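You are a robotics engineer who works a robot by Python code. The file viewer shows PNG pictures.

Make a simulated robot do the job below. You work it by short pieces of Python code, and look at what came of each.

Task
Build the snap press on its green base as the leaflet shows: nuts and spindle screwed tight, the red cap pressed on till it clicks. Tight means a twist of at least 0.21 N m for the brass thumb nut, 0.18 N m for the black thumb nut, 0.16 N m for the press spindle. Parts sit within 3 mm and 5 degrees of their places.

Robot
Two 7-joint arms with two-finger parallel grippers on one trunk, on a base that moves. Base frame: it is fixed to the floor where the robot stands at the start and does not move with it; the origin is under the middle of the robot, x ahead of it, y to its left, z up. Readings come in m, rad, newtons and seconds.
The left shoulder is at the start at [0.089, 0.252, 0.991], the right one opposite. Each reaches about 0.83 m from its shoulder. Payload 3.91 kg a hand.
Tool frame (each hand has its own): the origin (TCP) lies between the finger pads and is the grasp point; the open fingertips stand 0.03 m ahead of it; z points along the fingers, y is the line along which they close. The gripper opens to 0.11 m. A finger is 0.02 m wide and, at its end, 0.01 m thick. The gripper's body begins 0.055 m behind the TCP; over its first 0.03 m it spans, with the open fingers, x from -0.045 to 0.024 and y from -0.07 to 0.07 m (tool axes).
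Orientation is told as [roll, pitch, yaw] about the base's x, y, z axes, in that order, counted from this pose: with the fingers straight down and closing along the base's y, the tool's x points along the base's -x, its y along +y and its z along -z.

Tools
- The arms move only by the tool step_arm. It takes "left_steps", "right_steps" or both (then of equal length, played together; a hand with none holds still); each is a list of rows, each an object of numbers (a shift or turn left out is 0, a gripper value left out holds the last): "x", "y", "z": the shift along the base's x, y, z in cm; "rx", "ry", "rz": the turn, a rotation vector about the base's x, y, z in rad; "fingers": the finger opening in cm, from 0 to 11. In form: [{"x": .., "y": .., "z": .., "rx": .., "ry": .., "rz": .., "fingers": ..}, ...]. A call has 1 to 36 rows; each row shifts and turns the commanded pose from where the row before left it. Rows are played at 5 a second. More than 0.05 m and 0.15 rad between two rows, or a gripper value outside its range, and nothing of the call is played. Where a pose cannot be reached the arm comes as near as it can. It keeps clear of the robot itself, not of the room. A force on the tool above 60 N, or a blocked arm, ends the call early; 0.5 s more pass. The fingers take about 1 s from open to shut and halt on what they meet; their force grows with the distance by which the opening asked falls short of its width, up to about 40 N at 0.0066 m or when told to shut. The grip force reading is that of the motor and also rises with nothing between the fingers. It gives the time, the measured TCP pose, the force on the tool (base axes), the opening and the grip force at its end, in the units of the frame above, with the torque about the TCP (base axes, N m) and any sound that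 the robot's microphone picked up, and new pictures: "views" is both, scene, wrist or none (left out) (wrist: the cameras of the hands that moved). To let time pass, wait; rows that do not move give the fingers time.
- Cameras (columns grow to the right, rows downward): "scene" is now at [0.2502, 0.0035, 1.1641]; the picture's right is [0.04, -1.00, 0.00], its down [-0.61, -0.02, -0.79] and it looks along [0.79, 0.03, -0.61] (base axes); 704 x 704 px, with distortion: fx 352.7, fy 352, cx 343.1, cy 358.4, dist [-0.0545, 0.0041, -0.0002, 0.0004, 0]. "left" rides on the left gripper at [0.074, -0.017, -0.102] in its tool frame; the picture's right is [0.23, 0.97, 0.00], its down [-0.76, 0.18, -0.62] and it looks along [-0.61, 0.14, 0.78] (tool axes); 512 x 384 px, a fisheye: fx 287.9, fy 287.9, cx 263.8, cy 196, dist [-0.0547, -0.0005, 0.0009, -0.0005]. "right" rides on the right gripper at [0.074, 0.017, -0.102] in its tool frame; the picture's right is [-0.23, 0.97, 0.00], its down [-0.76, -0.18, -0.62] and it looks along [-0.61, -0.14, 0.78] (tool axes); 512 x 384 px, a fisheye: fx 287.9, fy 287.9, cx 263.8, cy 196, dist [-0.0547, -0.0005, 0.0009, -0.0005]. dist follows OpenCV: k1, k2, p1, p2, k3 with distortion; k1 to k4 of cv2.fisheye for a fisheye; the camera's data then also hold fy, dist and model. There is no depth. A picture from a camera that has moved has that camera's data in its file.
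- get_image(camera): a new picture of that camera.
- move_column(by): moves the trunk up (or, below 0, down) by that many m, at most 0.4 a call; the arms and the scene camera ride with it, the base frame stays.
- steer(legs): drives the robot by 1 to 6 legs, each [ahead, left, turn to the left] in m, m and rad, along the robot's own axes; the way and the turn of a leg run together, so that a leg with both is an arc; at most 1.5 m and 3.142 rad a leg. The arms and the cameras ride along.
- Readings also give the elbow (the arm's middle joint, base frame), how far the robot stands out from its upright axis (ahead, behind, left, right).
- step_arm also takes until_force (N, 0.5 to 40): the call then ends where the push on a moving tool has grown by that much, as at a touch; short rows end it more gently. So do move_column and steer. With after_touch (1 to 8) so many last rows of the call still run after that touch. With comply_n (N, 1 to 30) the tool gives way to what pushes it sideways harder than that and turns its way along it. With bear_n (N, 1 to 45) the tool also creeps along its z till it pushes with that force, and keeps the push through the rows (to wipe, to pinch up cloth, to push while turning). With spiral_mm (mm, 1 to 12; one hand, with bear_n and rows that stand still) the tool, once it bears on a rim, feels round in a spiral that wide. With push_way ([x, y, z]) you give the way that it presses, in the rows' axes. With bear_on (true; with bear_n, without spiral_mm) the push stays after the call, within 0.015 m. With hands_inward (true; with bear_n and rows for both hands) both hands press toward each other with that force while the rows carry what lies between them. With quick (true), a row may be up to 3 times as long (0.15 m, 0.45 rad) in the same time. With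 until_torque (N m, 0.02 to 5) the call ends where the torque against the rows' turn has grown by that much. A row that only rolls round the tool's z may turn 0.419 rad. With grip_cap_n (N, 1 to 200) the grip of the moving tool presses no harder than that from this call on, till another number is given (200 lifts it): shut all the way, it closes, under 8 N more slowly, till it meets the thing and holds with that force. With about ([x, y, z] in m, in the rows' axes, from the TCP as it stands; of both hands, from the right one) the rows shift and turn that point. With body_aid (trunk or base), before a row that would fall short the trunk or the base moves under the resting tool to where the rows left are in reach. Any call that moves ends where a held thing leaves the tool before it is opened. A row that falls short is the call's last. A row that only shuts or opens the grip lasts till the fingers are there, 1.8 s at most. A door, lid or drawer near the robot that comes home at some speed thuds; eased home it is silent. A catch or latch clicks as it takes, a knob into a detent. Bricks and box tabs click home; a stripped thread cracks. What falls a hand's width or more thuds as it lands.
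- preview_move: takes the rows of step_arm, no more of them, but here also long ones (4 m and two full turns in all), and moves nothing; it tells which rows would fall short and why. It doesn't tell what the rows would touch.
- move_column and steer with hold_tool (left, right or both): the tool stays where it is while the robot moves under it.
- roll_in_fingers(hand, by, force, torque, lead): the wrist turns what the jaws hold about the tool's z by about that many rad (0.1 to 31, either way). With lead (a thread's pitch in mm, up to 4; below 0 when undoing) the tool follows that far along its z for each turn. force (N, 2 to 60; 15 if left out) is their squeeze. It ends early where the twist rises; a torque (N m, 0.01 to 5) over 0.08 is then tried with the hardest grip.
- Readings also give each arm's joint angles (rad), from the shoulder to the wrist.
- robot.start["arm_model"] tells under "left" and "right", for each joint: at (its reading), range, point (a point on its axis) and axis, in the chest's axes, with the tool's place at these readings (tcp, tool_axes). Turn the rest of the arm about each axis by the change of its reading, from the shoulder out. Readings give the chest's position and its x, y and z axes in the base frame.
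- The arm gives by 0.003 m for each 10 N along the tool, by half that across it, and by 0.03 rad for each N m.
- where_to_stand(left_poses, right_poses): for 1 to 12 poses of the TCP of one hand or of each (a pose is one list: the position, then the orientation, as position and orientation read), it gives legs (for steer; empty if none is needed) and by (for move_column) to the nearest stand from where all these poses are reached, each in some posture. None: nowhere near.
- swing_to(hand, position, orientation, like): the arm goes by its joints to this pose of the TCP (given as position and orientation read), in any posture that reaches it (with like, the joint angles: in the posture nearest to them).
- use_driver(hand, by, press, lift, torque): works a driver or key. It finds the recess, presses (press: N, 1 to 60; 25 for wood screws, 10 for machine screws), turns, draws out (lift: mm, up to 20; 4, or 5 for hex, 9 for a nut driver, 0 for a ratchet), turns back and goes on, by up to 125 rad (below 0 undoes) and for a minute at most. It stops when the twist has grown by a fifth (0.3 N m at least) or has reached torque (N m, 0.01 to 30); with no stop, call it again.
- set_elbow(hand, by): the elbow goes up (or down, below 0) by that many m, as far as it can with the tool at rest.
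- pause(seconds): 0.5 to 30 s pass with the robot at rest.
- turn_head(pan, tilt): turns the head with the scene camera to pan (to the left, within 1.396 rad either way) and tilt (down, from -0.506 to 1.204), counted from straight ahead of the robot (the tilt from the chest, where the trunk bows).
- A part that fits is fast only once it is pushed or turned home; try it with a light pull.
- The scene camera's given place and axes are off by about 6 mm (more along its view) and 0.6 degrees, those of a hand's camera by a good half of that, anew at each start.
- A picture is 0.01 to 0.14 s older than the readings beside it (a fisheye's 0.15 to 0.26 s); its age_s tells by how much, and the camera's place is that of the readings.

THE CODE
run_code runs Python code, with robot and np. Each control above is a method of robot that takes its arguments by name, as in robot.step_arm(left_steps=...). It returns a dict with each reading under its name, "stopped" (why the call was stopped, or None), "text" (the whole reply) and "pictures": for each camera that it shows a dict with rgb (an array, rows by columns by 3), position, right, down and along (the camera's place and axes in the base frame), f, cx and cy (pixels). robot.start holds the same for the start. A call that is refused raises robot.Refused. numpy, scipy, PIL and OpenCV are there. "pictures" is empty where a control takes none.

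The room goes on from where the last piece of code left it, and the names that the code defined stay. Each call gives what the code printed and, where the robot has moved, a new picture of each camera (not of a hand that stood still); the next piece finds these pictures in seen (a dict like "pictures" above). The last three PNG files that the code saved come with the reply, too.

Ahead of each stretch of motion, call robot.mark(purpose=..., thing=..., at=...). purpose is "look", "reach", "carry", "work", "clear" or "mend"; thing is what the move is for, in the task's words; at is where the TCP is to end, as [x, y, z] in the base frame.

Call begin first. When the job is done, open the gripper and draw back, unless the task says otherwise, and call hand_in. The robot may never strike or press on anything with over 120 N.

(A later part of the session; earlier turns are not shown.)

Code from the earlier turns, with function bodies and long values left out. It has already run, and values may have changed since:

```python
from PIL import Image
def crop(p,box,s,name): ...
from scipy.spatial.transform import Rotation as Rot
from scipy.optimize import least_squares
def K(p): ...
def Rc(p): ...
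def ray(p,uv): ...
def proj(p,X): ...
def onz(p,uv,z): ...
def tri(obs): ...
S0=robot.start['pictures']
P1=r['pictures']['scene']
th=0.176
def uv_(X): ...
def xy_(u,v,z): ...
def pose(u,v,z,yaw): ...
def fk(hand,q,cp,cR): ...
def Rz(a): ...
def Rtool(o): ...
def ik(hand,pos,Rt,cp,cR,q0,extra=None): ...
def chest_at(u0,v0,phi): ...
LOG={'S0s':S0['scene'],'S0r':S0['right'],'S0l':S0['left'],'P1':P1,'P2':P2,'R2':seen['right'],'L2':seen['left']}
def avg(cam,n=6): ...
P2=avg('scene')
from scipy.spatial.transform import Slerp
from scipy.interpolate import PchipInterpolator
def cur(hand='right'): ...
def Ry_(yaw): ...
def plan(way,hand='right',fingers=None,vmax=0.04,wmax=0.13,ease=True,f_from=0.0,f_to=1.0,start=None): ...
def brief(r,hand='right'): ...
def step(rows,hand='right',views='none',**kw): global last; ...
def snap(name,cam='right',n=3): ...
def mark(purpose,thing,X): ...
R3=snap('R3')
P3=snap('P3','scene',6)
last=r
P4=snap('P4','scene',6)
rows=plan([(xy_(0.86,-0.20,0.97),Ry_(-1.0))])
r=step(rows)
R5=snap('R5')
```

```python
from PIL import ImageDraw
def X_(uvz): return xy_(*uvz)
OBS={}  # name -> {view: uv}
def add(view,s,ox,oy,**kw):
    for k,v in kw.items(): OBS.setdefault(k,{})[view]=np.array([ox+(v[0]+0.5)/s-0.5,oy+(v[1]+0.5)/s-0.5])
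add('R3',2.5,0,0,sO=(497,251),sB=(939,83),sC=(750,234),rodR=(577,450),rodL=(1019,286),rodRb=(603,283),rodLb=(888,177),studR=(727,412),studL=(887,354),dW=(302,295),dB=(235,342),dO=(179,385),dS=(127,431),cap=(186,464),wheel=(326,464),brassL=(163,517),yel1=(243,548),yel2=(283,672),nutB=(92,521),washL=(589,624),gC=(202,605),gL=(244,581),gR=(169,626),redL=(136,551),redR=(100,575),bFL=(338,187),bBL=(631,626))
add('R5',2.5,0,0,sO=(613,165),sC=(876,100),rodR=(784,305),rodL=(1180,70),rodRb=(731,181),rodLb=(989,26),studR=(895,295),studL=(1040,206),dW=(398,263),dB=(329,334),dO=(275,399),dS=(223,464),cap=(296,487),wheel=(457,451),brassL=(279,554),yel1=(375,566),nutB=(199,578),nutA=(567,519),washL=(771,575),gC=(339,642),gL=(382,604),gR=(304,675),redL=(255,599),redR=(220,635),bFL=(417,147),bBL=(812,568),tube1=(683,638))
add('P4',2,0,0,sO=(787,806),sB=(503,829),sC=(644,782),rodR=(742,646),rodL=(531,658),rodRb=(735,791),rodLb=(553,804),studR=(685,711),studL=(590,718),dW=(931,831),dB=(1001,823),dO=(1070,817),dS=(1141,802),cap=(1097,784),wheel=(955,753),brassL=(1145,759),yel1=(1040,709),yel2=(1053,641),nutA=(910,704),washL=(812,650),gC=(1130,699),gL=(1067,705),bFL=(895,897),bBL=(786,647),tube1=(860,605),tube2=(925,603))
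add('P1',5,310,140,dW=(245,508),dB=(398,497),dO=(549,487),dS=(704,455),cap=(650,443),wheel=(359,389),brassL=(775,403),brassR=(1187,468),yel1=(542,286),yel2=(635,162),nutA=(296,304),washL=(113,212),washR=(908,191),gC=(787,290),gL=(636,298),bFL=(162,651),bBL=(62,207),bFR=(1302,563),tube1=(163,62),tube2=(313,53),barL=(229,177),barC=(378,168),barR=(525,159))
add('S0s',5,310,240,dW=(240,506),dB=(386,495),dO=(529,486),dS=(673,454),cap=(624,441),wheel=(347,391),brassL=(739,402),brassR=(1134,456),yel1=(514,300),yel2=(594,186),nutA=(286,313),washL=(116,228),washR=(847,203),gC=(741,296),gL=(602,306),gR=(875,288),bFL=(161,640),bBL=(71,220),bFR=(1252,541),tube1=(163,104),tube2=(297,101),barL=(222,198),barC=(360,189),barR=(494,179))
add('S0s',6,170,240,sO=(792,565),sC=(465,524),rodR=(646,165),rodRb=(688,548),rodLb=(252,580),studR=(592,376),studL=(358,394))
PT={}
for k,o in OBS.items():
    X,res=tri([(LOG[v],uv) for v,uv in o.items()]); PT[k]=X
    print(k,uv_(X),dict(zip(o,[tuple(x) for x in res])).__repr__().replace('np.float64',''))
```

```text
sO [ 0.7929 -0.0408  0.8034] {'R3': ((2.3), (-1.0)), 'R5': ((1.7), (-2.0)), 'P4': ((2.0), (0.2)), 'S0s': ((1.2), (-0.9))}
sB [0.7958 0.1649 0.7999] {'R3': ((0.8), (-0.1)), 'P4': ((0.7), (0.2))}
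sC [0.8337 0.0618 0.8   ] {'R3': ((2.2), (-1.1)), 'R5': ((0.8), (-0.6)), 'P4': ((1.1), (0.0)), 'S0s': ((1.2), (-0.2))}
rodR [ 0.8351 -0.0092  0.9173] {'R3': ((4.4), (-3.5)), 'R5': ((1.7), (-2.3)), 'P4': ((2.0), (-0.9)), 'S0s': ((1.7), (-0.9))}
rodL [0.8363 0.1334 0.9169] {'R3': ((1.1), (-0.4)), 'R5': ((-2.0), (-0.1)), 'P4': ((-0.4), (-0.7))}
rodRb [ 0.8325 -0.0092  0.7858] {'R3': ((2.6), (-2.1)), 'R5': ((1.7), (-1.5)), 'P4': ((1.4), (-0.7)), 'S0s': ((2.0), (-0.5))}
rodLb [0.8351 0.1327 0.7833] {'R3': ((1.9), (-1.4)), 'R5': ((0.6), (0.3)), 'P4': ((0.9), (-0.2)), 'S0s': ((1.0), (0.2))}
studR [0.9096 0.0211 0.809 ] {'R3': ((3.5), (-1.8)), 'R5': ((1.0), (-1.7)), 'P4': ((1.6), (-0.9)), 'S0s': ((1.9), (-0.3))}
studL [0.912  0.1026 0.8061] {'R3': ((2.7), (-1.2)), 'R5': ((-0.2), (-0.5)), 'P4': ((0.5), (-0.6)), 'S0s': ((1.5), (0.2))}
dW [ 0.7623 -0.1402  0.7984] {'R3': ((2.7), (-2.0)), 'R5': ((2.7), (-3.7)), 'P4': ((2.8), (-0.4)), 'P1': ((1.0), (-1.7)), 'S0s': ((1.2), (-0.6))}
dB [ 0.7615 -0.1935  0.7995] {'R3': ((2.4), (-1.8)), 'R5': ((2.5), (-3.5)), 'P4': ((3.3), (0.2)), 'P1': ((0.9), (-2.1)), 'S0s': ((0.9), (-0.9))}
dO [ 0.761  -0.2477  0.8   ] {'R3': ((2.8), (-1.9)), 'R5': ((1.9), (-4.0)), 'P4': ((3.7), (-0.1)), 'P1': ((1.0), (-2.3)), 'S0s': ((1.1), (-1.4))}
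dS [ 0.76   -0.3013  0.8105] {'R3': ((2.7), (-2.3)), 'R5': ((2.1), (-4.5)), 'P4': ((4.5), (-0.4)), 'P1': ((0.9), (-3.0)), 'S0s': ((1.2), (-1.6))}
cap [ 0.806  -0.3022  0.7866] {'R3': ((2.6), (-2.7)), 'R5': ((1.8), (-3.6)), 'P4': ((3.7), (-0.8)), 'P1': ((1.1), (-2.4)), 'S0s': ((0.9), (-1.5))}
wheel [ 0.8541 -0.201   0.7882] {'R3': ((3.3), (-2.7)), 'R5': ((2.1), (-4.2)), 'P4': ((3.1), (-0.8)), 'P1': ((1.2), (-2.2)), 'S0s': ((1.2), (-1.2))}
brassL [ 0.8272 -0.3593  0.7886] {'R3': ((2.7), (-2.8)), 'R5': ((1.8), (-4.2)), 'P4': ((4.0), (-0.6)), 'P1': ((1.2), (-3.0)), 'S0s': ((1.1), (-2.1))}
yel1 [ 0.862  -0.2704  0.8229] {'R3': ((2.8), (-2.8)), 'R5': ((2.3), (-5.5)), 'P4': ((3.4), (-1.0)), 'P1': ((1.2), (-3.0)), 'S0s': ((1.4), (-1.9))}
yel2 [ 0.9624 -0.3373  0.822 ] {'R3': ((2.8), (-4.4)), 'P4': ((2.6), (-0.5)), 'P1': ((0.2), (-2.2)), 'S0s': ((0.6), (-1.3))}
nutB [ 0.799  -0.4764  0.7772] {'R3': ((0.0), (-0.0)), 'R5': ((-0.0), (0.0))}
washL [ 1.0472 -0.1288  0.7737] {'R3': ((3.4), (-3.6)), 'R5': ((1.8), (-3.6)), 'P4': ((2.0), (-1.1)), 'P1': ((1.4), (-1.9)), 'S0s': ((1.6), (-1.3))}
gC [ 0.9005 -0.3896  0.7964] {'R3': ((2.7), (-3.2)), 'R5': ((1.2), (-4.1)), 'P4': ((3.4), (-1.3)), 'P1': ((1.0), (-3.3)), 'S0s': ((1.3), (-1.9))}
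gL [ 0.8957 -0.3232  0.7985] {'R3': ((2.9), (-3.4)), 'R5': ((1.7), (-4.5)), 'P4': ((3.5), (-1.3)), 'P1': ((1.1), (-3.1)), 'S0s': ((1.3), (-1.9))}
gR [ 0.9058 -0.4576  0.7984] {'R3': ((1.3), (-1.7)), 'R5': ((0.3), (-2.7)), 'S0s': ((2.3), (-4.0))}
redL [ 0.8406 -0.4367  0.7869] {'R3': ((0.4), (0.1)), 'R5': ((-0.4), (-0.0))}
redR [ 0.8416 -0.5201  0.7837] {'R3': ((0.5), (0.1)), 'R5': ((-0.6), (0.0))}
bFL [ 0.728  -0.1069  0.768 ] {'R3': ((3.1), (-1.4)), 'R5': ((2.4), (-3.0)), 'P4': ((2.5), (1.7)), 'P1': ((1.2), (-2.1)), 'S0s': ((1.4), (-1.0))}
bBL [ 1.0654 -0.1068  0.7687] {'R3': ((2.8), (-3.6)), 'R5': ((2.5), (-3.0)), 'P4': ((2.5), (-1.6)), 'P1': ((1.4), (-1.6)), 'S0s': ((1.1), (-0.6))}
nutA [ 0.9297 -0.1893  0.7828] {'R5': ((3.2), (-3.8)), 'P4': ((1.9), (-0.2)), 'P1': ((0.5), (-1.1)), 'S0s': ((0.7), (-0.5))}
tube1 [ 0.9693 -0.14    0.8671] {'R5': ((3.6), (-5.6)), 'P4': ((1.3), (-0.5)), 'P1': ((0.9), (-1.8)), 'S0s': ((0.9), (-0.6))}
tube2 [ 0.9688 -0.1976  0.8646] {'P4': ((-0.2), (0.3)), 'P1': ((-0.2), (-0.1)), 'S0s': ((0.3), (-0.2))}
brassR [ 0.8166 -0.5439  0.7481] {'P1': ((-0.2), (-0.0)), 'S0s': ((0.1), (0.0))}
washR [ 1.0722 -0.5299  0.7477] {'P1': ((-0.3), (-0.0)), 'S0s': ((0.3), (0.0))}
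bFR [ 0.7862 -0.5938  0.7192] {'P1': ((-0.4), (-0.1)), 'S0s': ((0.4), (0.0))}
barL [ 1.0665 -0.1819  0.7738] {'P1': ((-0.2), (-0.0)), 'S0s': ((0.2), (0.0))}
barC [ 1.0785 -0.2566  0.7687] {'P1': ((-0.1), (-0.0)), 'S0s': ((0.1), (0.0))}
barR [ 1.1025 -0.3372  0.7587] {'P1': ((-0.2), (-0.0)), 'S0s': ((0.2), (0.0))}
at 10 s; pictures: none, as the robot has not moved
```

```python
CAL={'scene':np.zeros(6),'right':np.zeros(6),'left':np.zeros(6)}
VD={}
def corr(p,c=None,vd=None):
    c=CAL[p['cam']] if c is None else c
    if vd is not None: c=c+vd
    M=Rc(p); q=dict(p)
    q['position']=np.array(p['position'])+M.T@c[:3]
    M2=(M.T@Rot.from_rotvec(c[3:]).as_matrix()).T
    q['right'],q['down'],q['along']=M2
    return q
def V(name): return corr(LOG[name],None,VD.get(name))
def fproj(p,M,pos,X):
    c=(X-pos)@M.T; k=p['dist']
    if len(k)==4:
        r=np.hypot(c[:,0],c[:,1]); t=np.arctan2(r,c[:,2]); td=t*(1+k[0]*t**2+k[1]*t**4+k[2]*t**6+k[3]*t**8)/np.maximum(r,1e-12)
        return np.c_[p['f']*td*c[:,0]+p['cx'],p['fy']*td*c[:,1]+p['cy']]
    x=c[:,0]/c[:,2];y=c[:,1]/c[:,2];r2=x*x+y*y;g=1+k[0]*r2+k[1]*r2*r2+k[4]*r2**3
    return np.c_[p['f']*(x*g+2*k[2]*x*y+k[3]*(r2+2*x*x))+p['cx'],p['fy']*(y*g+k[2]*(r2+2*y*y)+2*k[3]*x*y)+p['cy']]
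SIG={'rodR':1.5,'rodL':1.5,'rodRb':1.2,'rodLb':1.2,'studR':1.0,'studL':1.0,'bFL':1.0,'bBL':1.0,'bFR':1.0}
EXTRA=[]   # functions of the points dict (table axes) giving residuals
def BA(show=True,names=None):
    names=names or list(OBS); views=sorted({v for n in names for v in OBS[n]}); cams=['scene','right','left']
    idx={v:([i for i,n in enumerate(names) if v in OBS[n]]) for v in views}
    uvs={v:np.array([OBS[names[i]][v] for i in idx[v]]) for v in views}
    sg={v:np.array([SIG.get((names[i],v),SIG.get(names[i],0.5)) for i in idx[v]]) for v in views}
    Ms={v:Rc(LOG[v]) for v in views}
    for n in names:
        if n not in PT: PT[n]=tri([(V(v),uv) for v,uv in OBS[n].items()])[0]
    x0=np.r_[np.concatenate([CAL[c] for c in cams]),np.concatenate([VD.get(v,np.zeros(6)) for v in views]),np.concatenate([PT[n] for n in names])]
    nv=len(views)
    pri=np.r_[[.006,.006,.01,.01,.01,.01],[.003,.003,.005,.006,.006,.006]*2]
    vp=np.concatenate([([.0003]*3+[.001]*3) if v not in('S0s','P1','S0r','S0l') else ([.0007]*3+[.0015]*3) for v in views])
    def f(x,detail=False):
        C=x[:18].reshape(3,6);Dv=x[18:18+6*nv].reshape(nv,6);P=x[18+6*nv:].reshape(-1,3);e=[];d={}
        for j,v in enumerate(views):
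            p=LOG[v];c=C[cams.index(p['cam'])]+Dv[j];M=Ms[v]
            r_=fproj(p,(M.T@Rot.from_rotvec(c[3:]).as_matrix()).T,p['position']+M.T@c[:3],P[idx[v]])-uvs[v]
            d[v]=r_; e.append((r_/sg[v][:,None]).ravel())
        if detail: return d
        e+= [x[:18]/pri,Dv.ravel()/vp]
        U={n:uv_(P[i]) for i,n in enumerate(names)}
        for g in EXTRA: e.append(np.atleast_1d(g(U,C)))
        return np.concatenate(e)
    s=least_squares(f,x0,loss='soft_l1',f_scale=2,x_scale=0.001,max_nfev=30)
    x=s.x; cov=np.linalg.pinv(s.jac.T@s.jac); sd=np.sqrt(np.diag(cov))
    for i,c in enumerate(cams): CAL[c]=x[6*i:6*i+6].copy()
    for j,v in enumerate(views): VD[v]=x[18+6*j:24+6*j].copy()
    for i,n in enumerate(names): PT[n]=x[18+6*nv+3*i:21+6*nv+3*i].copy()
    d=f(x,True)
    if show:
        for i,c in enumerate(cams[:2]): print(c,(CAL[c]*1000).round(1),'+-',(sd[6*i:6*i+6]*1000).round(1))
        print('rms',{v:round(float(np.sqrt((d[v]**2).mean())),2) for v in views})
        for i,n in enumerate(names):
            if show is True or n in show:
                mx=max(np.abs(d[v][idx[v].index(i)]).max() for v in OBS[n])
                print(n.ljust(7),uv_(PT[n]),'sd',(sd[18+6*nv+3*i:21+6*nv+3*i]*1000).round(1),'maxres %.1f'%mx)
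    return d
add('R2',1,0,0,sO=(74.5,93.5),sB=(186,156),sC=(117.5,143.5))
add('P3',1,0,0,sB=(569.5,367),sC=(661.5,404))
d=BA()
crop(LOG['R2'],(0,10,230,230),5,'a.png');crop(LOG['P3'],(520,280,704,460),6,'b.png')
```

```text
scene [ 3.4  1.6 -3.6  6.5 11.  -3.3] +- [2.3 2.6 2.5 3.8 3.9 2.7]
right [-3.4  2.3  7.7  4.7  3.  -4.1] +- [1.6 2.2 3.1 4.2 4.2 3.1]
rms {'P1': 0.2, 'P3': 0.36, 'P4': 0.29, 'R2': 0.43, 'R3': 0.33, 'R5': 0.32, 'S0s': 0.24}
sO      [ 0.7955 -0.0482  0.8015] sd [1.5 1.2 3.6] maxres 0.6
sB      [0.7967 0.1572 0.8005] sd [2.  1.4 3.9] maxres 0.6
sC      [0.8344 0.054  0.8013] sd [1.8 1.3 3.6] maxres 0.6
rodR    [ 0.8362 -0.0161  0.9181] sd [2.4 1.5 4.2] maxres 0.9
rodL    [0.8365 0.1255 0.9174] sd [2.6 2.2 4.4] maxres 0.7
rodRb   [ 0.8343 -0.0167  0.7855] sd [2.2 1.5 4.4] maxres 0.7
rodLb   [0.8354 0.1243 0.7845] sd [2.4 1.7 4.5] maxres 1.0
studR   [0.9086 0.0136 0.8113] sd [2.7 1.6 4.5] maxres 0.5
studL   [0.9095 0.094  0.8097] sd [2.8 1.8 4.5] maxres 0.6
dW      [ 0.766  -0.1494  0.7962] sd [1.3 1.3 3.6] maxres 0.6
dB      [ 0.7654 -0.2035  0.797 ] sd [1.4 1.4 3.6] maxres 0.7
dO      [ 0.7655 -0.2591  0.7967] sd [1.4 1.5 3.6] maxres 0.4
dS      [ 0.7649 -0.3142  0.8069] sd [1.5 1.6 3.6] maxres 0.4
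cap     [ 0.8112 -0.3151  0.783 ] sd [1.7 1.7 3.7] maxres 0.4
wheel   [ 0.8586 -0.2111  0.7861] sd [1.7 1.6 3.7] maxres 0.2
brassL  [ 0.8334 -0.3741  0.7846] sd [1.9 1.8 3.8] maxres 0.2
yel1    [ 0.8679 -0.2826  0.82  ] sd [1.8 1.8 3.8] maxres 0.9
yel2    [ 0.9724 -0.3536  0.8198] sd [2.7 2.2 4.1] maxres 0.1
nutB    [ 0.8014 -0.4584  0.7859] sd [ 7.1 23.1 15.3] maxres 0.2
washL   [ 1.0492 -0.1373  0.7743] sd [3.2 2.  4.3] maxres 0.4
gC      [ 0.9086 -0.4059  0.7921] sd [2.3 2.1 4. ] maxres 0.4
gL      [ 0.9028 -0.337   0.7948] sd [2.1 1.9 3.9] maxres 0.4
gR      [ 0.9154 -0.4751  0.7896] sd [2.7 2.6 4.2] maxres 0.3
redL    [ 0.842  -0.4249  0.792 ] sd [ 8.9 21.7 15.5] maxres 0.1
redR    [ 0.8424 -0.5003  0.7914] sd [11.5 30.7 18.5] maxres 0.4
bFL     [ 0.7314 -0.1158  0.7659] sd [1.5 1.4 3.8] maxres 1.0
bBL     [ 1.0657 -0.1148  0.7702] sd [4.9 2.2 5.1] maxres 0.6
nutA    [ 0.9317 -0.1991  0.7842] sd [2.3 1.8 3.9] maxres 0.7
tube1   [ 0.9702 -0.149   0.8694] sd [2.5 1.8 3.9] maxres 0.4
tube2   [ 0.9653 -0.2076  0.8713] sd [4.6 2.  4.2] maxres 0.4
brassR  [ 0.7755 -0.5222  0.7827] sd [41.4 25.3 25.4] maxres 0.0
washR   [ 1.0193 -0.5129  0.7814] sd [67.6 25.8 29.7] maxres 0.1
bFR     [ 0.7454 -0.5675  0.7572] sd [75.5 54.4 50.8] maxres 0.3
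barL    [ 1.0325 -0.1878  0.7949] sd [59.5  2.1 26.6] maxres 0.0
barC    [ 1.0392 -0.2586  0.7928] sd [61.6  5.8 27. ] maxres 0.1
barR    [ 1.0585 -0.3348  0.7856] sd [66.3 11.3 28.5] maxres 0.0
at 10 s; pictures: a.png, b.png
```

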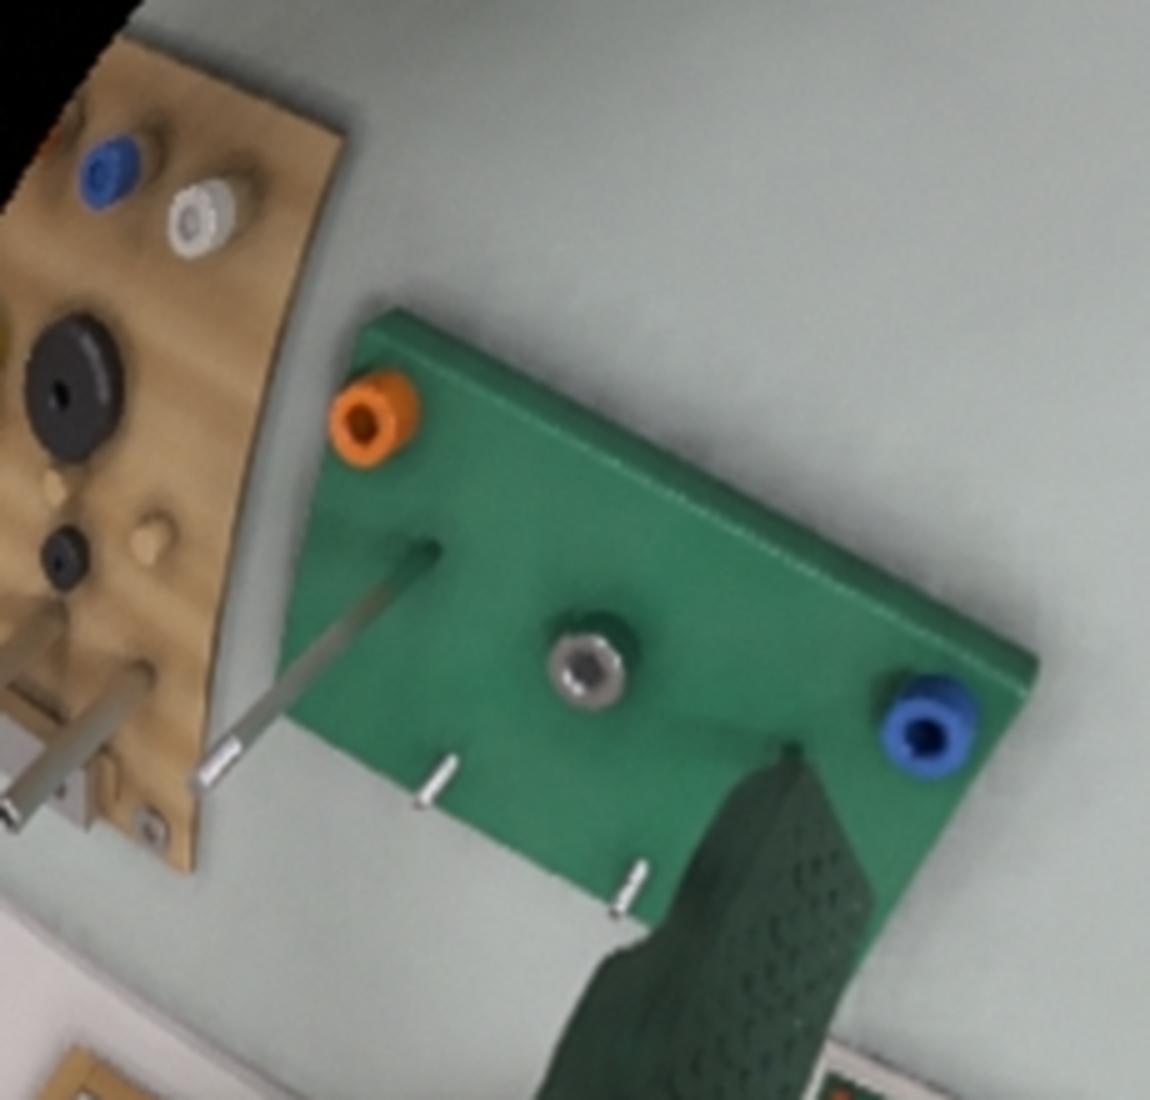

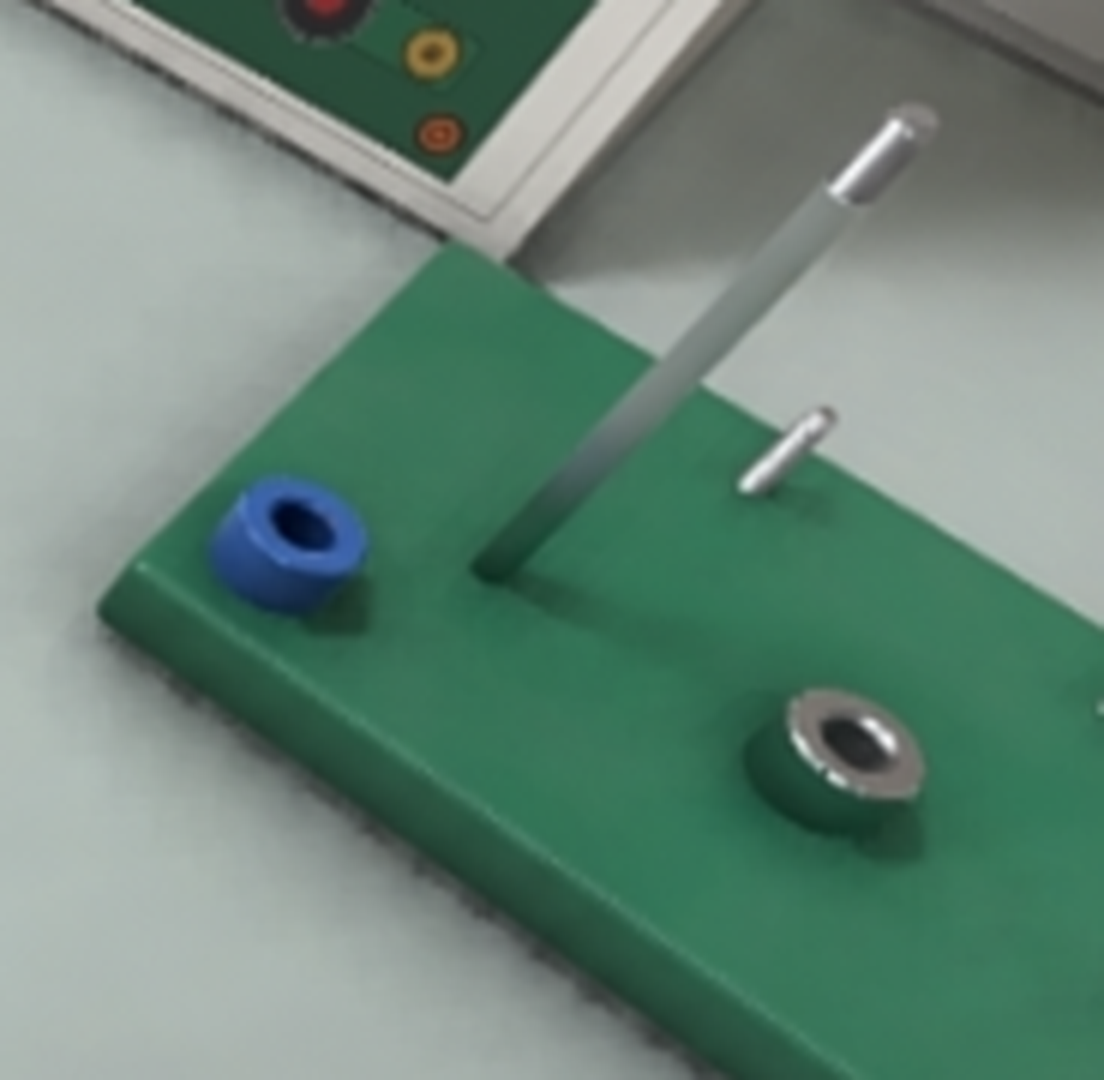

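```python
add('R2',5,0,10,sO=(364,425),sB=(926,735),sC=(587,669),dW=(191,222),dB=(100,173),wheel=(61,395),nutA=(61,563),washL=(151,829),bFL=(345,135),bBL=(192,873),rodR=(204,781),rodRb=(430,551),studR=(421,802),studL=(617,910),tube1=(8,818))
add('P3',6,520,280,sB=(303,523),sC=(857,743),rodL=(915,119),rodLb=(492,566),studL=(826,414))
def overlay(view,box,s,lines=(),pts=(),name=None,gamma=1.0):
    p=V(view) if isinstance(view,str) else view
    a=np.clip(255*(p['rgb']/255.)**gamma,0,255).astype(np.uint8)
    im=Image.fromarray(a).crop(box); im=im.resize((int(im.width*s),int(im.height*s)),Image.BICUBIC); dr=ImageDraw.Draw(im)
    def px(X): return (proj(p,np.array(X).reshape(-1,3))-box[:2]+0.5)*s-0.5
    for L in lines:
        dr.line([tuple(x) for x in px(L)],fill=(255,0,255),width=1)
    for X in pts:
        x,y=px(X)[0]; dr.line([(x-6,y),(x+6,y)],fill=(0,255,255)); dr.line([(x,y-6),(x,y+6)],fill=(0,255,255))
    if name: im.save(name)
    return im
def tipmodel(p,w=None):
    w=p['width'] if w is None else w; L=[]
    for sgn in (1,-1):
        q=np.array([[.01,w/2,.03],[.01,w/2+.01,.03],[-.01,w/2+.01,.03],[-.01,w/2,.03],[.01,w/2,.03],[.01,w/2,0],[-.01,w/2,0],[-.01,w/2,.03]])*[1,sgn,1]
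        L.append(q@p['Rt'].T+p['tcp'])
    q=np.array([[.024,.07,-.055],[.024,-.07,-.055],[-.045,-.07,-.055],[-.045,.07,-.055],[.024,.07,-.055]])
    L.append(q@p['Rt'].T+p['tcp'])
    return L
def montage(ims,name,cols=None):
    cols=cols or len(ims); w=max(i.width for i in ims);h=max(i.height for i in ims);rows=-(-len(ims)//cols)
    M=Image.new('RGB',(w*cols+4*(cols-1),h*rows+4*(rows-1)),(255,255,255))
    for k,i in enumerate(ims): M.paste(i,((k%cols)*(w+4),(k//cols)*(h+4)))
    M.save(name)
d=BA(show=['sC'])
overlay('R3',(160,110,400,260),6,tipmodel(LOG['R3']),name='a.png')
montage([overlay('P4',(270,150,410,320),5,tipmodel(LOG['P4'])),overlay('P5',(330,140,470,310),5,tipmodel(LOG['P5']))],'b.png')
LOG['S0s'].update(tcp=LOG['S0r']['tcp'],Rt=LOG['S0r']['Rt'],width=.11)
overlay('S0s',(450,200,704,430),5,tipmodel(LOG['S0s']),name='c.png')
```

```text
scene [ 3.3  1.2 -2.6  6.4 10.2 -2.4] +- [1.9 2.6 2.4 3.2 3.6 2.4]
right [-2.6  2.5  8.8  3.6  4.5 -3.3] +- [1.3 2.2 2.9 3.1 3.5 3. ]
rms {'P1': 0.19, 'P3': 0.4, 'P4': 0.3, 'R2': 0.31, 'R3': 0.35, 'R5': 0.32, 'S0s': 0.24}
sC      [0.8362 0.0545 0.8002] sd [1.7 1.2 3.5] maxres 0.3
at 10 s; pictures: a.png, b.png, c.png
```

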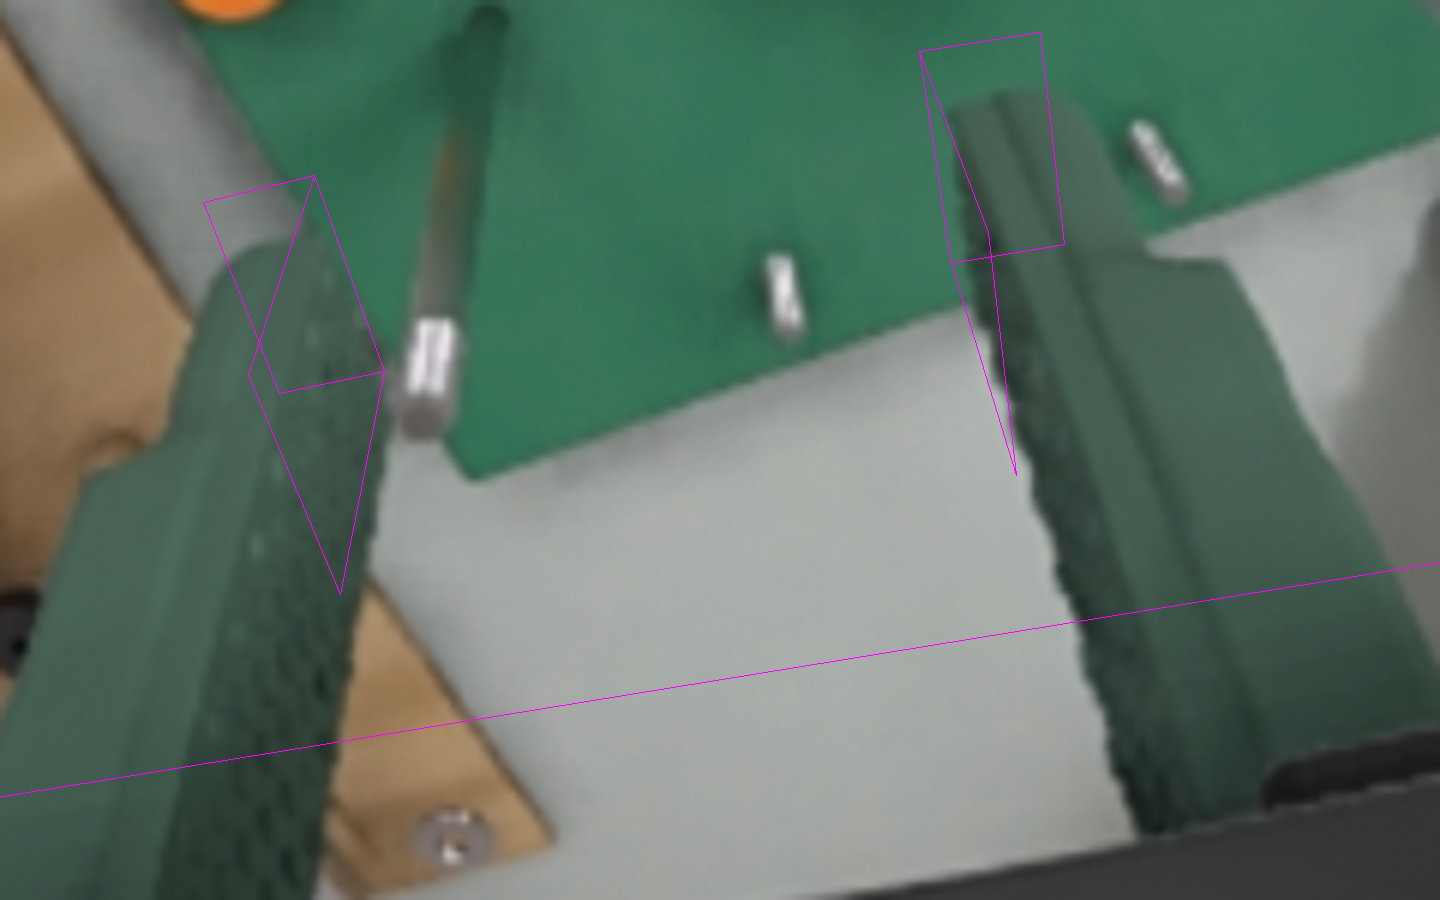

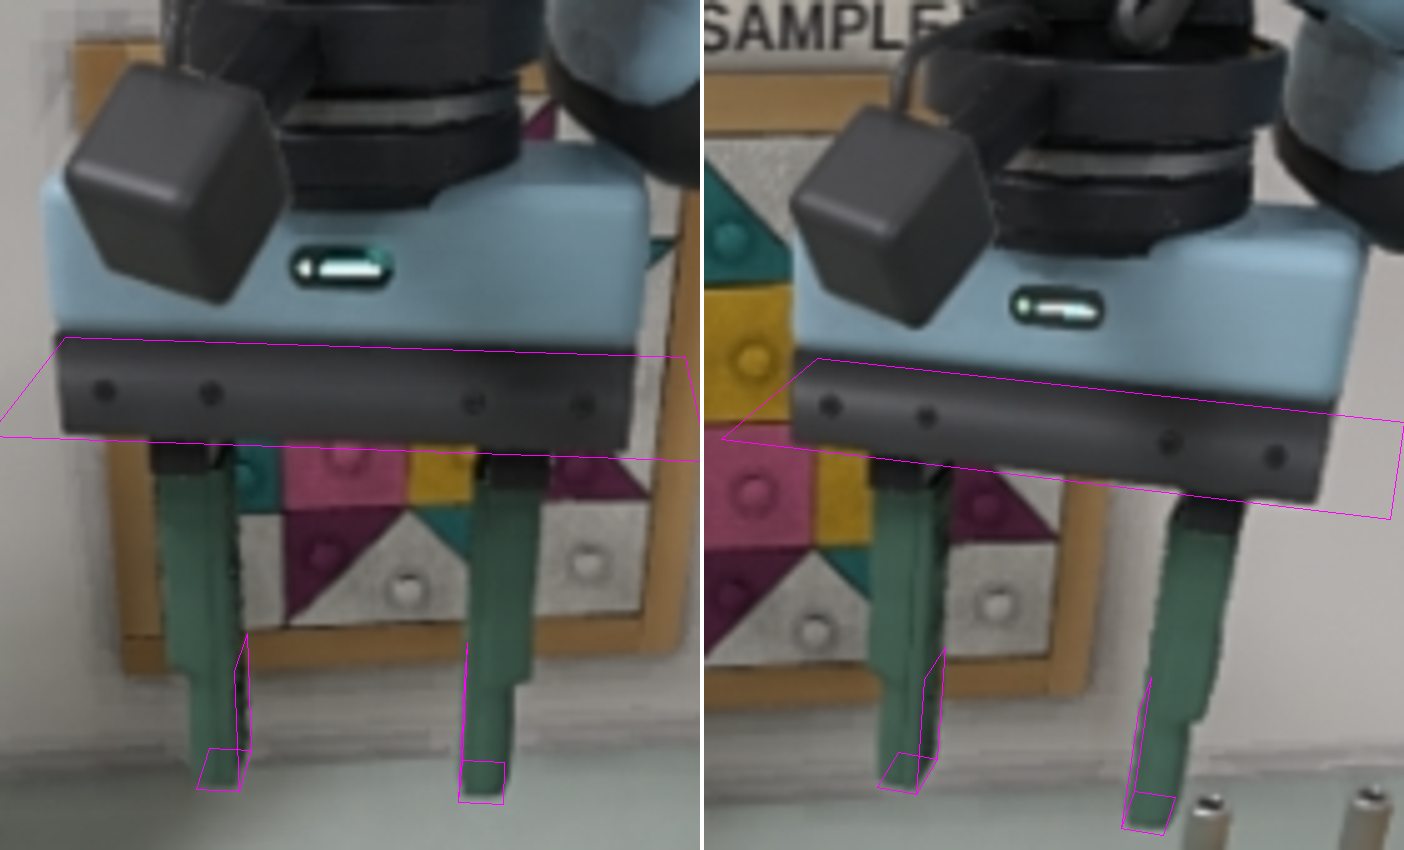

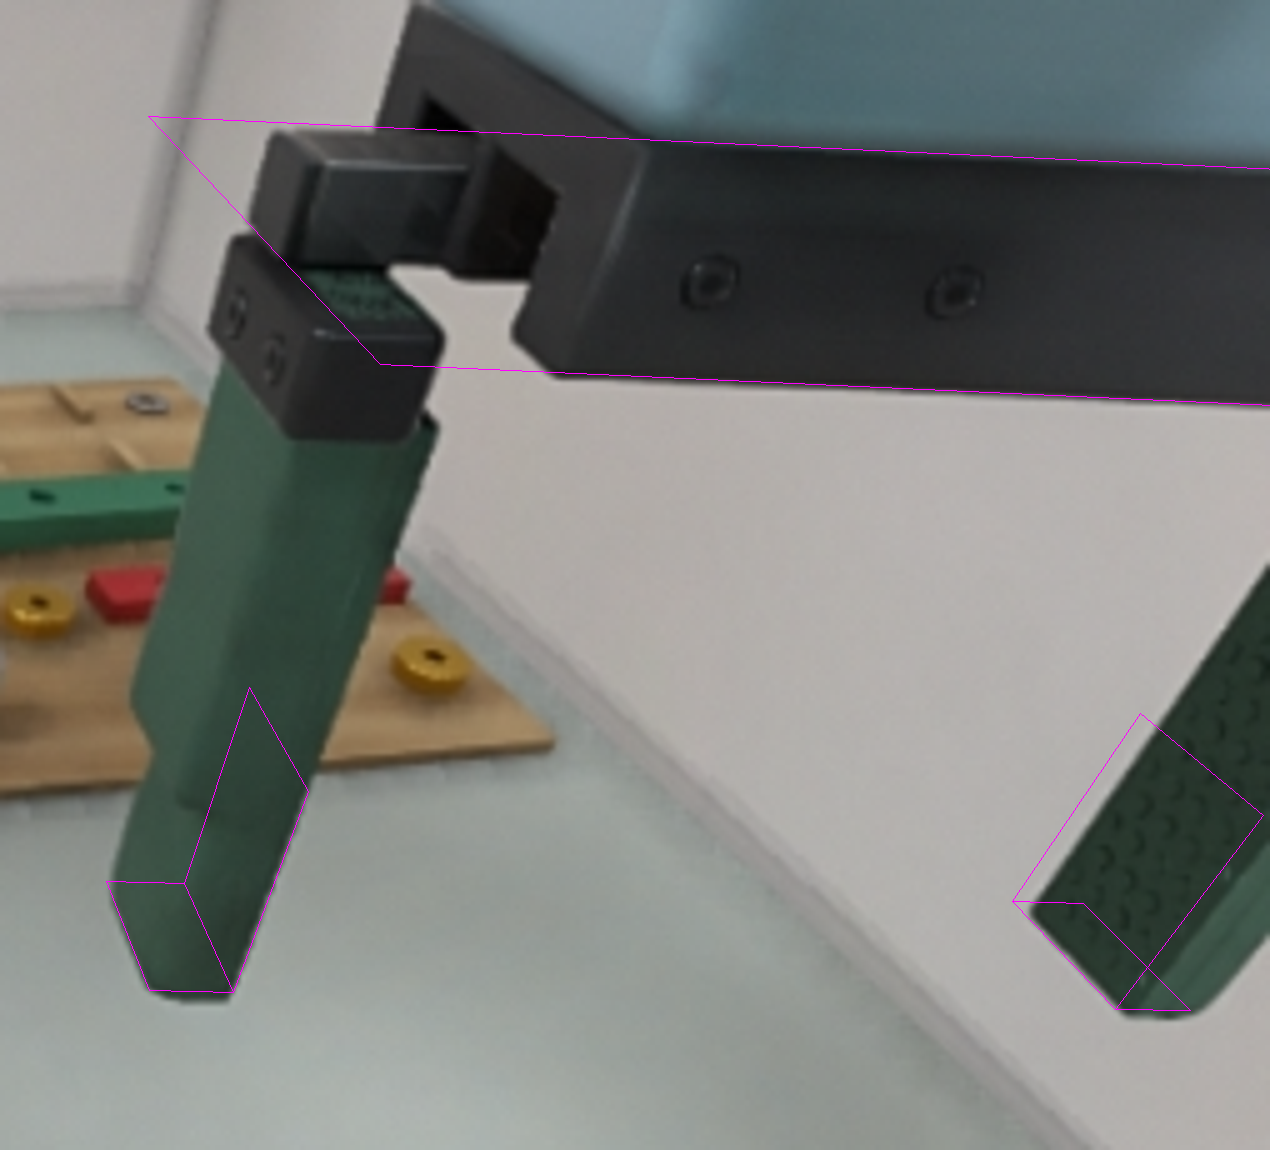

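```python
a=overlay('R2',(140,145,200,205),10,gamma=0.7);b=overlay('R2',(360,100,420,160),10,gamma=0.7)
c=overlay('R5',(180,135,240,195),10,gamma=0.7);d_=overlay('R5',(305,110,365,170),10,gamma=0.7)
montage([a,b,c,d_],'a.png',2)
montage([overlay('R5',(x-15,y-15,x+15,y+15),12,gamma=0.5) for x,y in((88,303),(147,304),(381,278),(467,253))],'b.png')
```

```text
at 10 s; pictures: a.png, b.png
```

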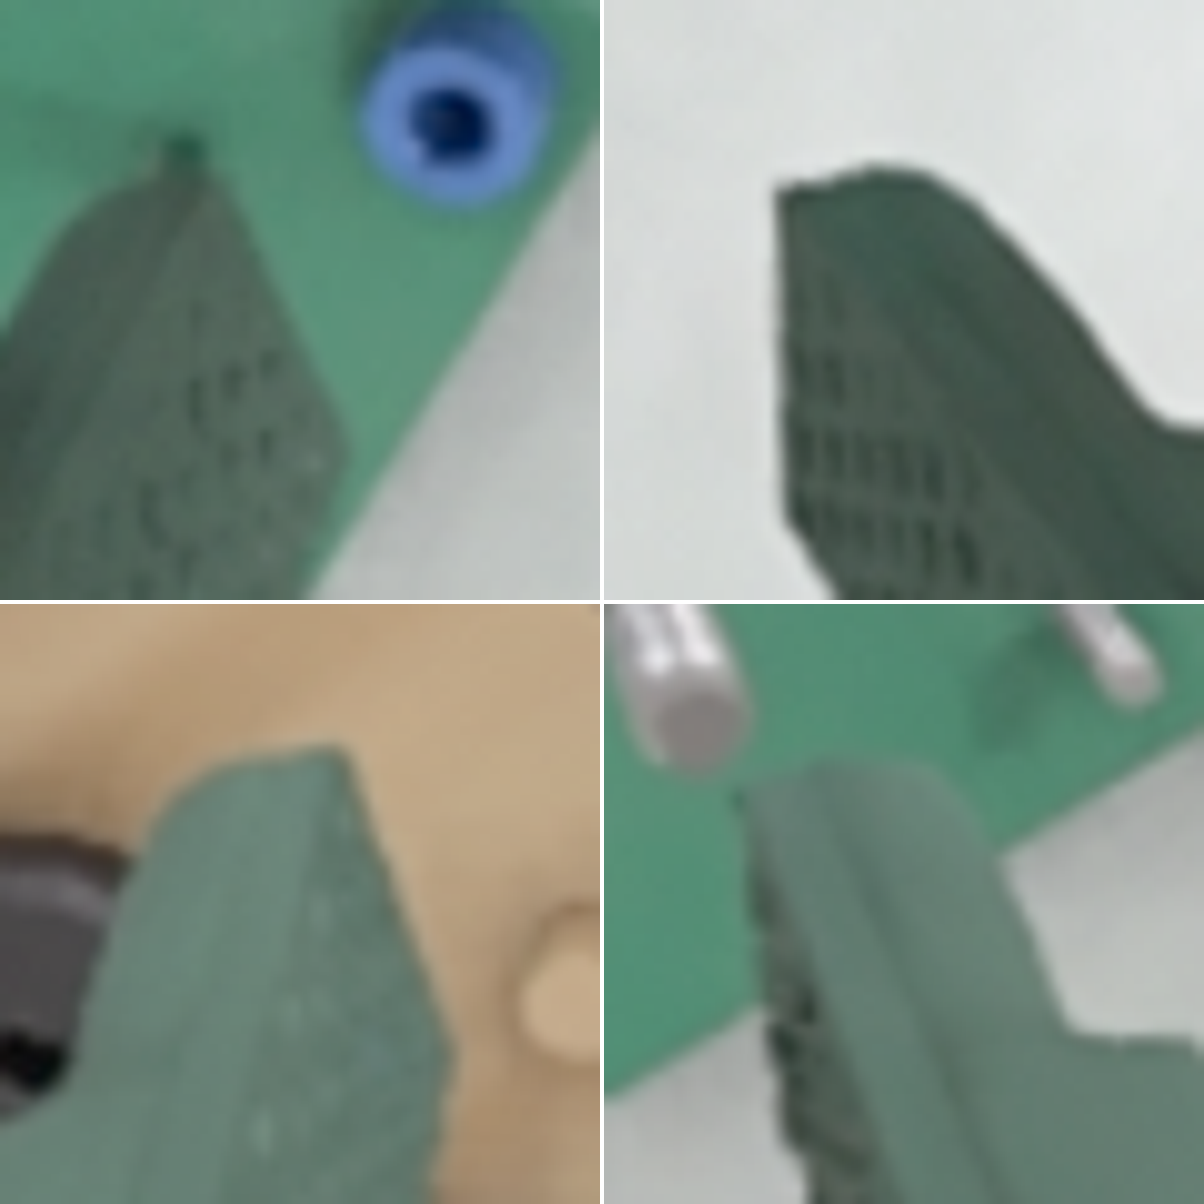

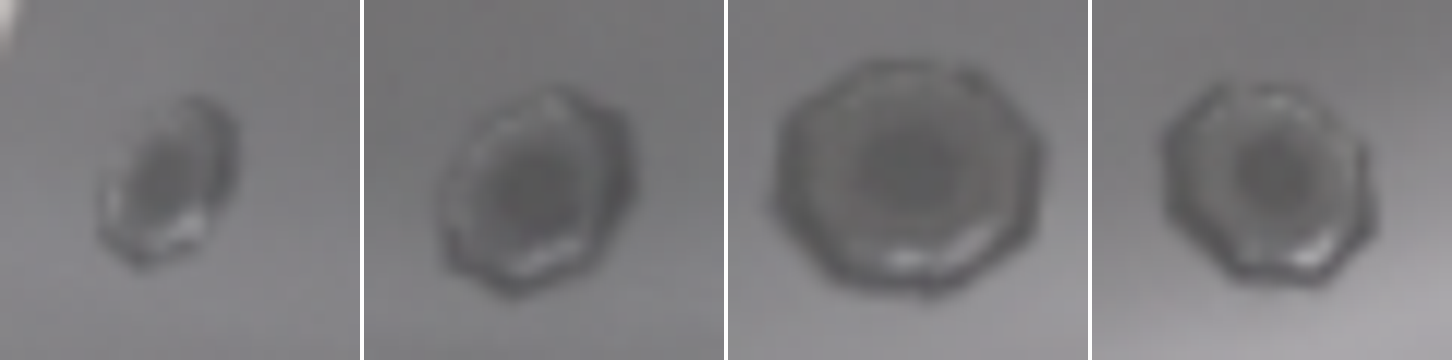

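```python
def pc(ox,oy,s,x,y): return np.array([ox+(x+.5)/s-.5,oy+(y+.5)/s-.5])
TOBS=[ # view, kind, sx, sy, uv, sigma
('R2','pad',1,-1,(161,161.5),1.),('R2','pad',-1,-1,(174.5,190),.7),('R2','pad',1,1,(376.8,118.2),.6),('R2','pad',-1,1,(377.6,151.2),.8),
('R5','pad',1,-1,(214,148.6),.6),('R5','pad',-1,-1,(225,179.6),.7),('R5','pad',1,1,(317.9,127.8),.7),
('R5','s2',0,-1,(86.3,302.8),.8),('R5','s1',0,-1,(145.6,304.3),.8),('R5','s1',0,1,(380.7,276.8),.8),('R5','s2',0,1,(466.8,252.1),.8),
('P4','s2',0,1,pc(270,150,5,104,390),.4),('P4','s1',0,1,pc(270,150,5,211,393),.4),('P4','s1',0,-1,pc(270,150,5,474,402),.4),('P4','s2',0,-1,pc(270,150,5,584,404),.4),
('P5','s2',0,1,pc(330,140,5,127,405),.4),('P5','s1',0,1,pc(330,140,5,222,417),.4),('P5','s1',0,-1,pc(330,140,5,465,442),.4),('P5','s2',0,-1,pc(330,140,5,571,457),.4),
('S0s','s2',0,1,pc(450,200,5,711,281),.8),('S0s','s1',0,1,pc(450,200,5,955,292),.8),
('S0s','pad',-1,-1,pc(450,200,5,1030,911),1.),('S0s','pad',1,-1,pc(450,200,5,1122,1015),1.),('S0s','pad',1,1,pc(450,200,5,232,997),1.)]
TP=np.array([.009,.03,0.,.022,.026,.047,-.062]) # pad x, pad z, pad y extra, screw x,y1,y2,z
def BA(show=True,names=None):
    global TP
    names=names or list(OBS); views=sorted({v for n in names for v in OBS[n]}|{t[0] for t in TOBS}); cams=['scene','right','left']
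    idx={v:([i for i,n in enumerate(names) if v in OBS[n]]) for v in views}
    uvs={v:np.array([OBS[names[i]][v] for i in idx[v]]).reshape(-1,2) for v in views}
    sg={v:np.array([SIG.get((names[i],v),SIG.get(names[i],0.5)) for i in idx[v]]) for v in views}
    Ms={v:Rc(LOG[v]) for v in views}
    for n in names:
        if n not in PT: PT[n]=tri([(V(v),uv) for v,uv in OBS[n].items()])[0]
    x0=np.r_[np.concatenate([CAL[c] for c in cams]),np.concatenate([VD.get(v,np.zeros(6)) for v in views]),np.concatenate([PT[n] for n in names]),TP]
    nv=len(views)
    pri=np.r_[[.006,.006,.01,.01,.01,.01],[.003,.003,.005,.006,.006,.006]*2]
    vp=np.concatenate([([.0003]*3+[.001]*3) if v not in('S0s','P1','S0r','S0l') else ([.0007]*3+[.0015]*3) for v in views])
    def f(x,detail=False):
        C=x[:18].reshape(3,6);Dv=x[18:18+6*nv].reshape(nv,6);P=x[18+6*nv:-7].reshape(-1,3);T=x[-7:];e=[];d={};dt=[]
        RR=Rot.from_rotvec(np.array([C[cams.index(LOG[v]['cam'])][3:]+Dv[j][3:] for j,v in enumerate(views)])).as_matrix()
        RC=Rot.from_rotvec(C[:,3:]).as_matrix()
        for j,v in enumerate(views):
            p=LOG[v];ci=cams.index(p['cam']);c=C[ci]+Dv[j];M=Ms[v]
            M2=(M.T@RR[j]).T;pos=p['position']+M.T@c[:3]
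            if idx[v]:
                r_=fproj(p,M2,pos,P[idx[v]])-uvs[v]; d[v]=r_; e.append((r_/sg[v][:,None]).ravel())
            tt=[t for t in TOBS if t[0]==v]
            if tt:
                if ci: M2=(M.T@RC[ci]).T;pos=p['position']+M.T@C[ci][:3]
                Q=np.array([[t[2]*T[0],t[3]*(p['width']/2+T[2]),T[1]] if t[1]=='pad' else [T[3],t[3]*T[4 if t[1]=='s1' else 5],T[6]] for t in tt])
                r_=fproj(p,M2,pos,Q@p['Rt'].T+p['tcp'])-np.array([t[4] for t in tt]); dt.append((v,r_.round(1).tolist()))
                e.append((r_/np.array([t[5] for t in tt])[:,None]).ravel())
        if detail: return d,dt
        e+= [x[:18]/pri,Dv.ravel()/vp,[(T[1]-.0297)/.0007,T[2]/.0005]]
        U={n:uv_(P[i]) for i,n in enumerate(names)} if EXTRA else None
        for g in EXTRA: e.append(np.atleast_1d(g(U,C)))
        return np.concatenate(e)
    s=least_squares(f,x0,loss='soft_l1',f_scale=2,x_scale=0.001,max_nfev=20,ftol=1e-5)
    x=s.x; cov=np.linalg.pinv(s.jac.T@s.jac); sd=np.sqrt(np.diag(cov)); TP=x[-7:].copy()
    for i,c in enumerate(cams): CAL[c]=x[6*i:6*i+6].copy()
    for j,v in enumerate(views): VD[v]=x[18+6*j:24+6*j].copy()
    for i,n in enumerate(names): PT[n]=x[18+6*nv+3*i:21+6*nv+3*i].copy()
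    d,dt=f(x,True)
    if show:
        for i,c in enumerate(cams[:2]): print(c,(CAL[c]*1000).round(1),'+-',(sd[6*i:6*i+6]*1000).round(1))
        print('rms',{v:round(float(np.sqrt((d[v]**2).mean())),2) for v in d}); print('TP',TP*1000)
        if show is True: print(dt)
        for i,n in enumerate(names):
            if show is True or n in show:
                mx=max((np.abs(d[v][idx[v].index(i)]).max(),v) for v in OBS[n])
                print(n.ljust(7),uv_(PT[n]),'sd',(sd[18+6*nv+3*i:21+6*nv+3*i]*1000).round(1),'maxres %.1f %s'%mx)
    return d
def geo(U,C):
    e=[(U['sO'][2]-U['sB'][2])/.0003,(U['rodR'][2]-U['rodL'][2])/.0003,(U['rodRb'][2]-U['rodLb'][2])/.0003,(U['studR'][2]-U['studL'][2])/.0003]
    e+=list((U['rodR']-U['rodRb'])[:2]/.0003)+list((U['rodL']-U['rodLb'])[:2]/.0003)+list(((U['rodR']+U['rodL'])/2-U['sC'])[:2]/.0003)
    for a,b in(('bFL','bBL'),('bFL','bFR'),('dW','dB'),('dW','dO'),('brassL','brassR'),('washL','washR'),('nutA','nutB'),('yel1','yel2'),('tube1','tube2'),('gC','gL'),('gC','gR'),('barL','barC'),('barR','barC'),('redL','redR')):
        e.append((U[a][2]-U[b][2])/.0003)
    return np.array(e)
EXTRA=[geo]
d=BA()
```

```text
scene [ 3.9 -1.4 -1.9  0.4  8.3 -0.2] +- [0.7 0.9 0.8 1.5 1.8 1.3]
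right [-3.6 -1.4  8.8 -0.3  8.8 -2.9] +- [0.2 0.5 0.8 1.9 1.9 1.5]
rms {'P1': 0.24, 'P3': 0.31, 'P4': 0.33, 'R2': 0.36, 'R3': 0.44, 'R5': 0.31, 'S0s': 0.3}
TP [  9.0372  29.6278   0.5105  22.3011  25.0052  45.6919 -64.0434]
[('P4', [[0.3, -0.0], [0.2, -0.1], [0.0, -0.3], [-0.0, 0.1]]), ('P5', [[-0.0, 0.1], [0.1, -0.2], [0.1, 0.3], [-0.1, -0.3]]), ('R2', [[2.6, 2.3], [1.8, 0.4], [0.7, 3.4], [0.6, 1.4]]), ('R5', [[0.0, -1.8], [-0.3, -3.4], [-0.1, -1.8], [-0.6, -0.7], [-0.2, -0.3], [-0.2, 0.1], [-0.0, 0.4]]), ('S0s', [[-0.3, -0.0], [-0.5, -0.2], [0.3, 0.6], [0.7, -0.5], [0.2, 0.0]])]
sO      [ 0.7953 -0.0466  0.8011] sd [0.8 0.5 1.3] maxres 0.6 R3
sB      [0.7957 0.1577 0.801 ] sd [0.9 0.6 1.3] maxres 0.5 R3
sC      [0.8337 0.0551 0.8008] sd [0.8 0.5 1.3] maxres 0.3 R3
rodR    [ 0.8337 -0.0146  0.9181] sd [0.9 0.6 1.3] maxres 1.0 R2
rodL    [0.8338 0.125  0.9181] sd [0.9 0.7 1.3] maxres 0.5 R3
rodRb   [ 0.8337 -0.0147  0.7859] sd [0.9 0.6 1.6] maxres 0.7 R2
rodLb   [0.8338 0.1249 0.7859] sd [0.9 0.7 1.6] maxres 1.1 R3
studR   [0.908  0.0151 0.8103] sd [1.5 0.8 1.8] maxres 0.4 R3
studL   [0.9077 0.0949 0.8103] sd [1.6 0.9 1.8] maxres 0.6 R5
dW      [ 0.7662 -0.1477  0.7945] sd [0.8 0.6 1.2] maxres 0.8 R3
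dB      [ 0.7659 -0.202   0.7946] sd [0.8 0.7 1.2] maxres 0.9 R3
dO      [ 0.7661 -0.2573  0.7945] sd [0.9 0.8 1.2] maxres 0.6 R3
dS      [ 0.7656 -0.3127  0.8042] sd [1.1 1.  1.4] maxres 0.4 R3
cap     [ 0.8121 -0.3137  0.78  ] sd [1.2 1.  1.5] maxres 0.4 R5
wheel   [ 0.8593 -0.2096  0.7833] sd [1.2 0.9 1.5] maxres 0.2 R2
brassL  [ 0.8345 -0.3728  0.7812] sd [1.4 1.2 1.6] maxres 0.2 S0s
yel1    [ 0.8689 -0.2815  0.8167] sd [1.3 1.  1.4] maxres 1.0 R5
yel2    [ 0.9727 -0.3519  0.8166] sd [1.9 1.3 1.5] maxres 0.5 R3
nutB    [ 0.803  -0.4595  0.7809] sd [1.5 2.8 1.8] maxres 0.2 R3
washL   [ 1.0522 -0.1366  0.7698] sd [2.6 1.  2.2] maxres 0.7 R3
gC      [ 0.9093 -0.4041  0.7891] sd [1.6 1.3 1.5] maxres 0.5 P4
gL      [ 0.9056 -0.3377  0.7893] sd [1.6 1.2 1.5] maxres 0.8 R3
gR      [ 0.9153 -0.4711  0.789 ] sd [1.8 1.7 1.6] maxres 1.4 S0s
redL    [ 0.8441 -0.4281  0.7858] sd [ 7.4 17.8 12.5] maxres 0.1 R3
redR    [ 0.8445 -0.5031  0.7858] sd [ 8.  20.9 12.5] maxres 0.3 R3
bFL     [ 0.7319 -0.114   0.7642] sd [1.1 0.9 1.8] maxres 1.2 P4
bBL     [ 1.0708 -0.1144  0.7642] sd [2.6 1.2 1.8] maxres 0.8 R3
nutA    [ 0.9328 -0.1979  0.7809] sd [1.8 1.  1.8] maxres 0.6 R5
tube1   [ 0.971  -0.1478  0.8667] sd [1.9 0.9 1.6] maxres 0.5 P1
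tube2   [ 0.969  -0.2075  0.8667] sd [2.7 1.  1.6] maxres 0.3 P4
brassR  [ 0.7732 -0.5178  0.7812] sd [2.3 1.7 1.6] maxres 0.1 S0s
washR   [ 1.0337 -0.5195  0.7698] sd [4.5 2.4 2.2] maxres 0.1 S0s
bFR     [ 0.7326 -0.5516  0.7642] sd [3.4 2.7 1.8] maxres 0.3 P1
barL    [ 1.0437 -0.1884  0.7865] sd [36.4  1.2 16.5] maxres 0.1 S0s
barC    [ 1.045  -0.2586  0.7865] sd [37.   3.5 16.5] maxres 0.1 S0s
barR    [ 1.0476 -0.3293  0.7865] sd [37.7  6.4 16.5] maxres 0.1 S0s
at 10 s; pictures: none, as the robot has not moved
```

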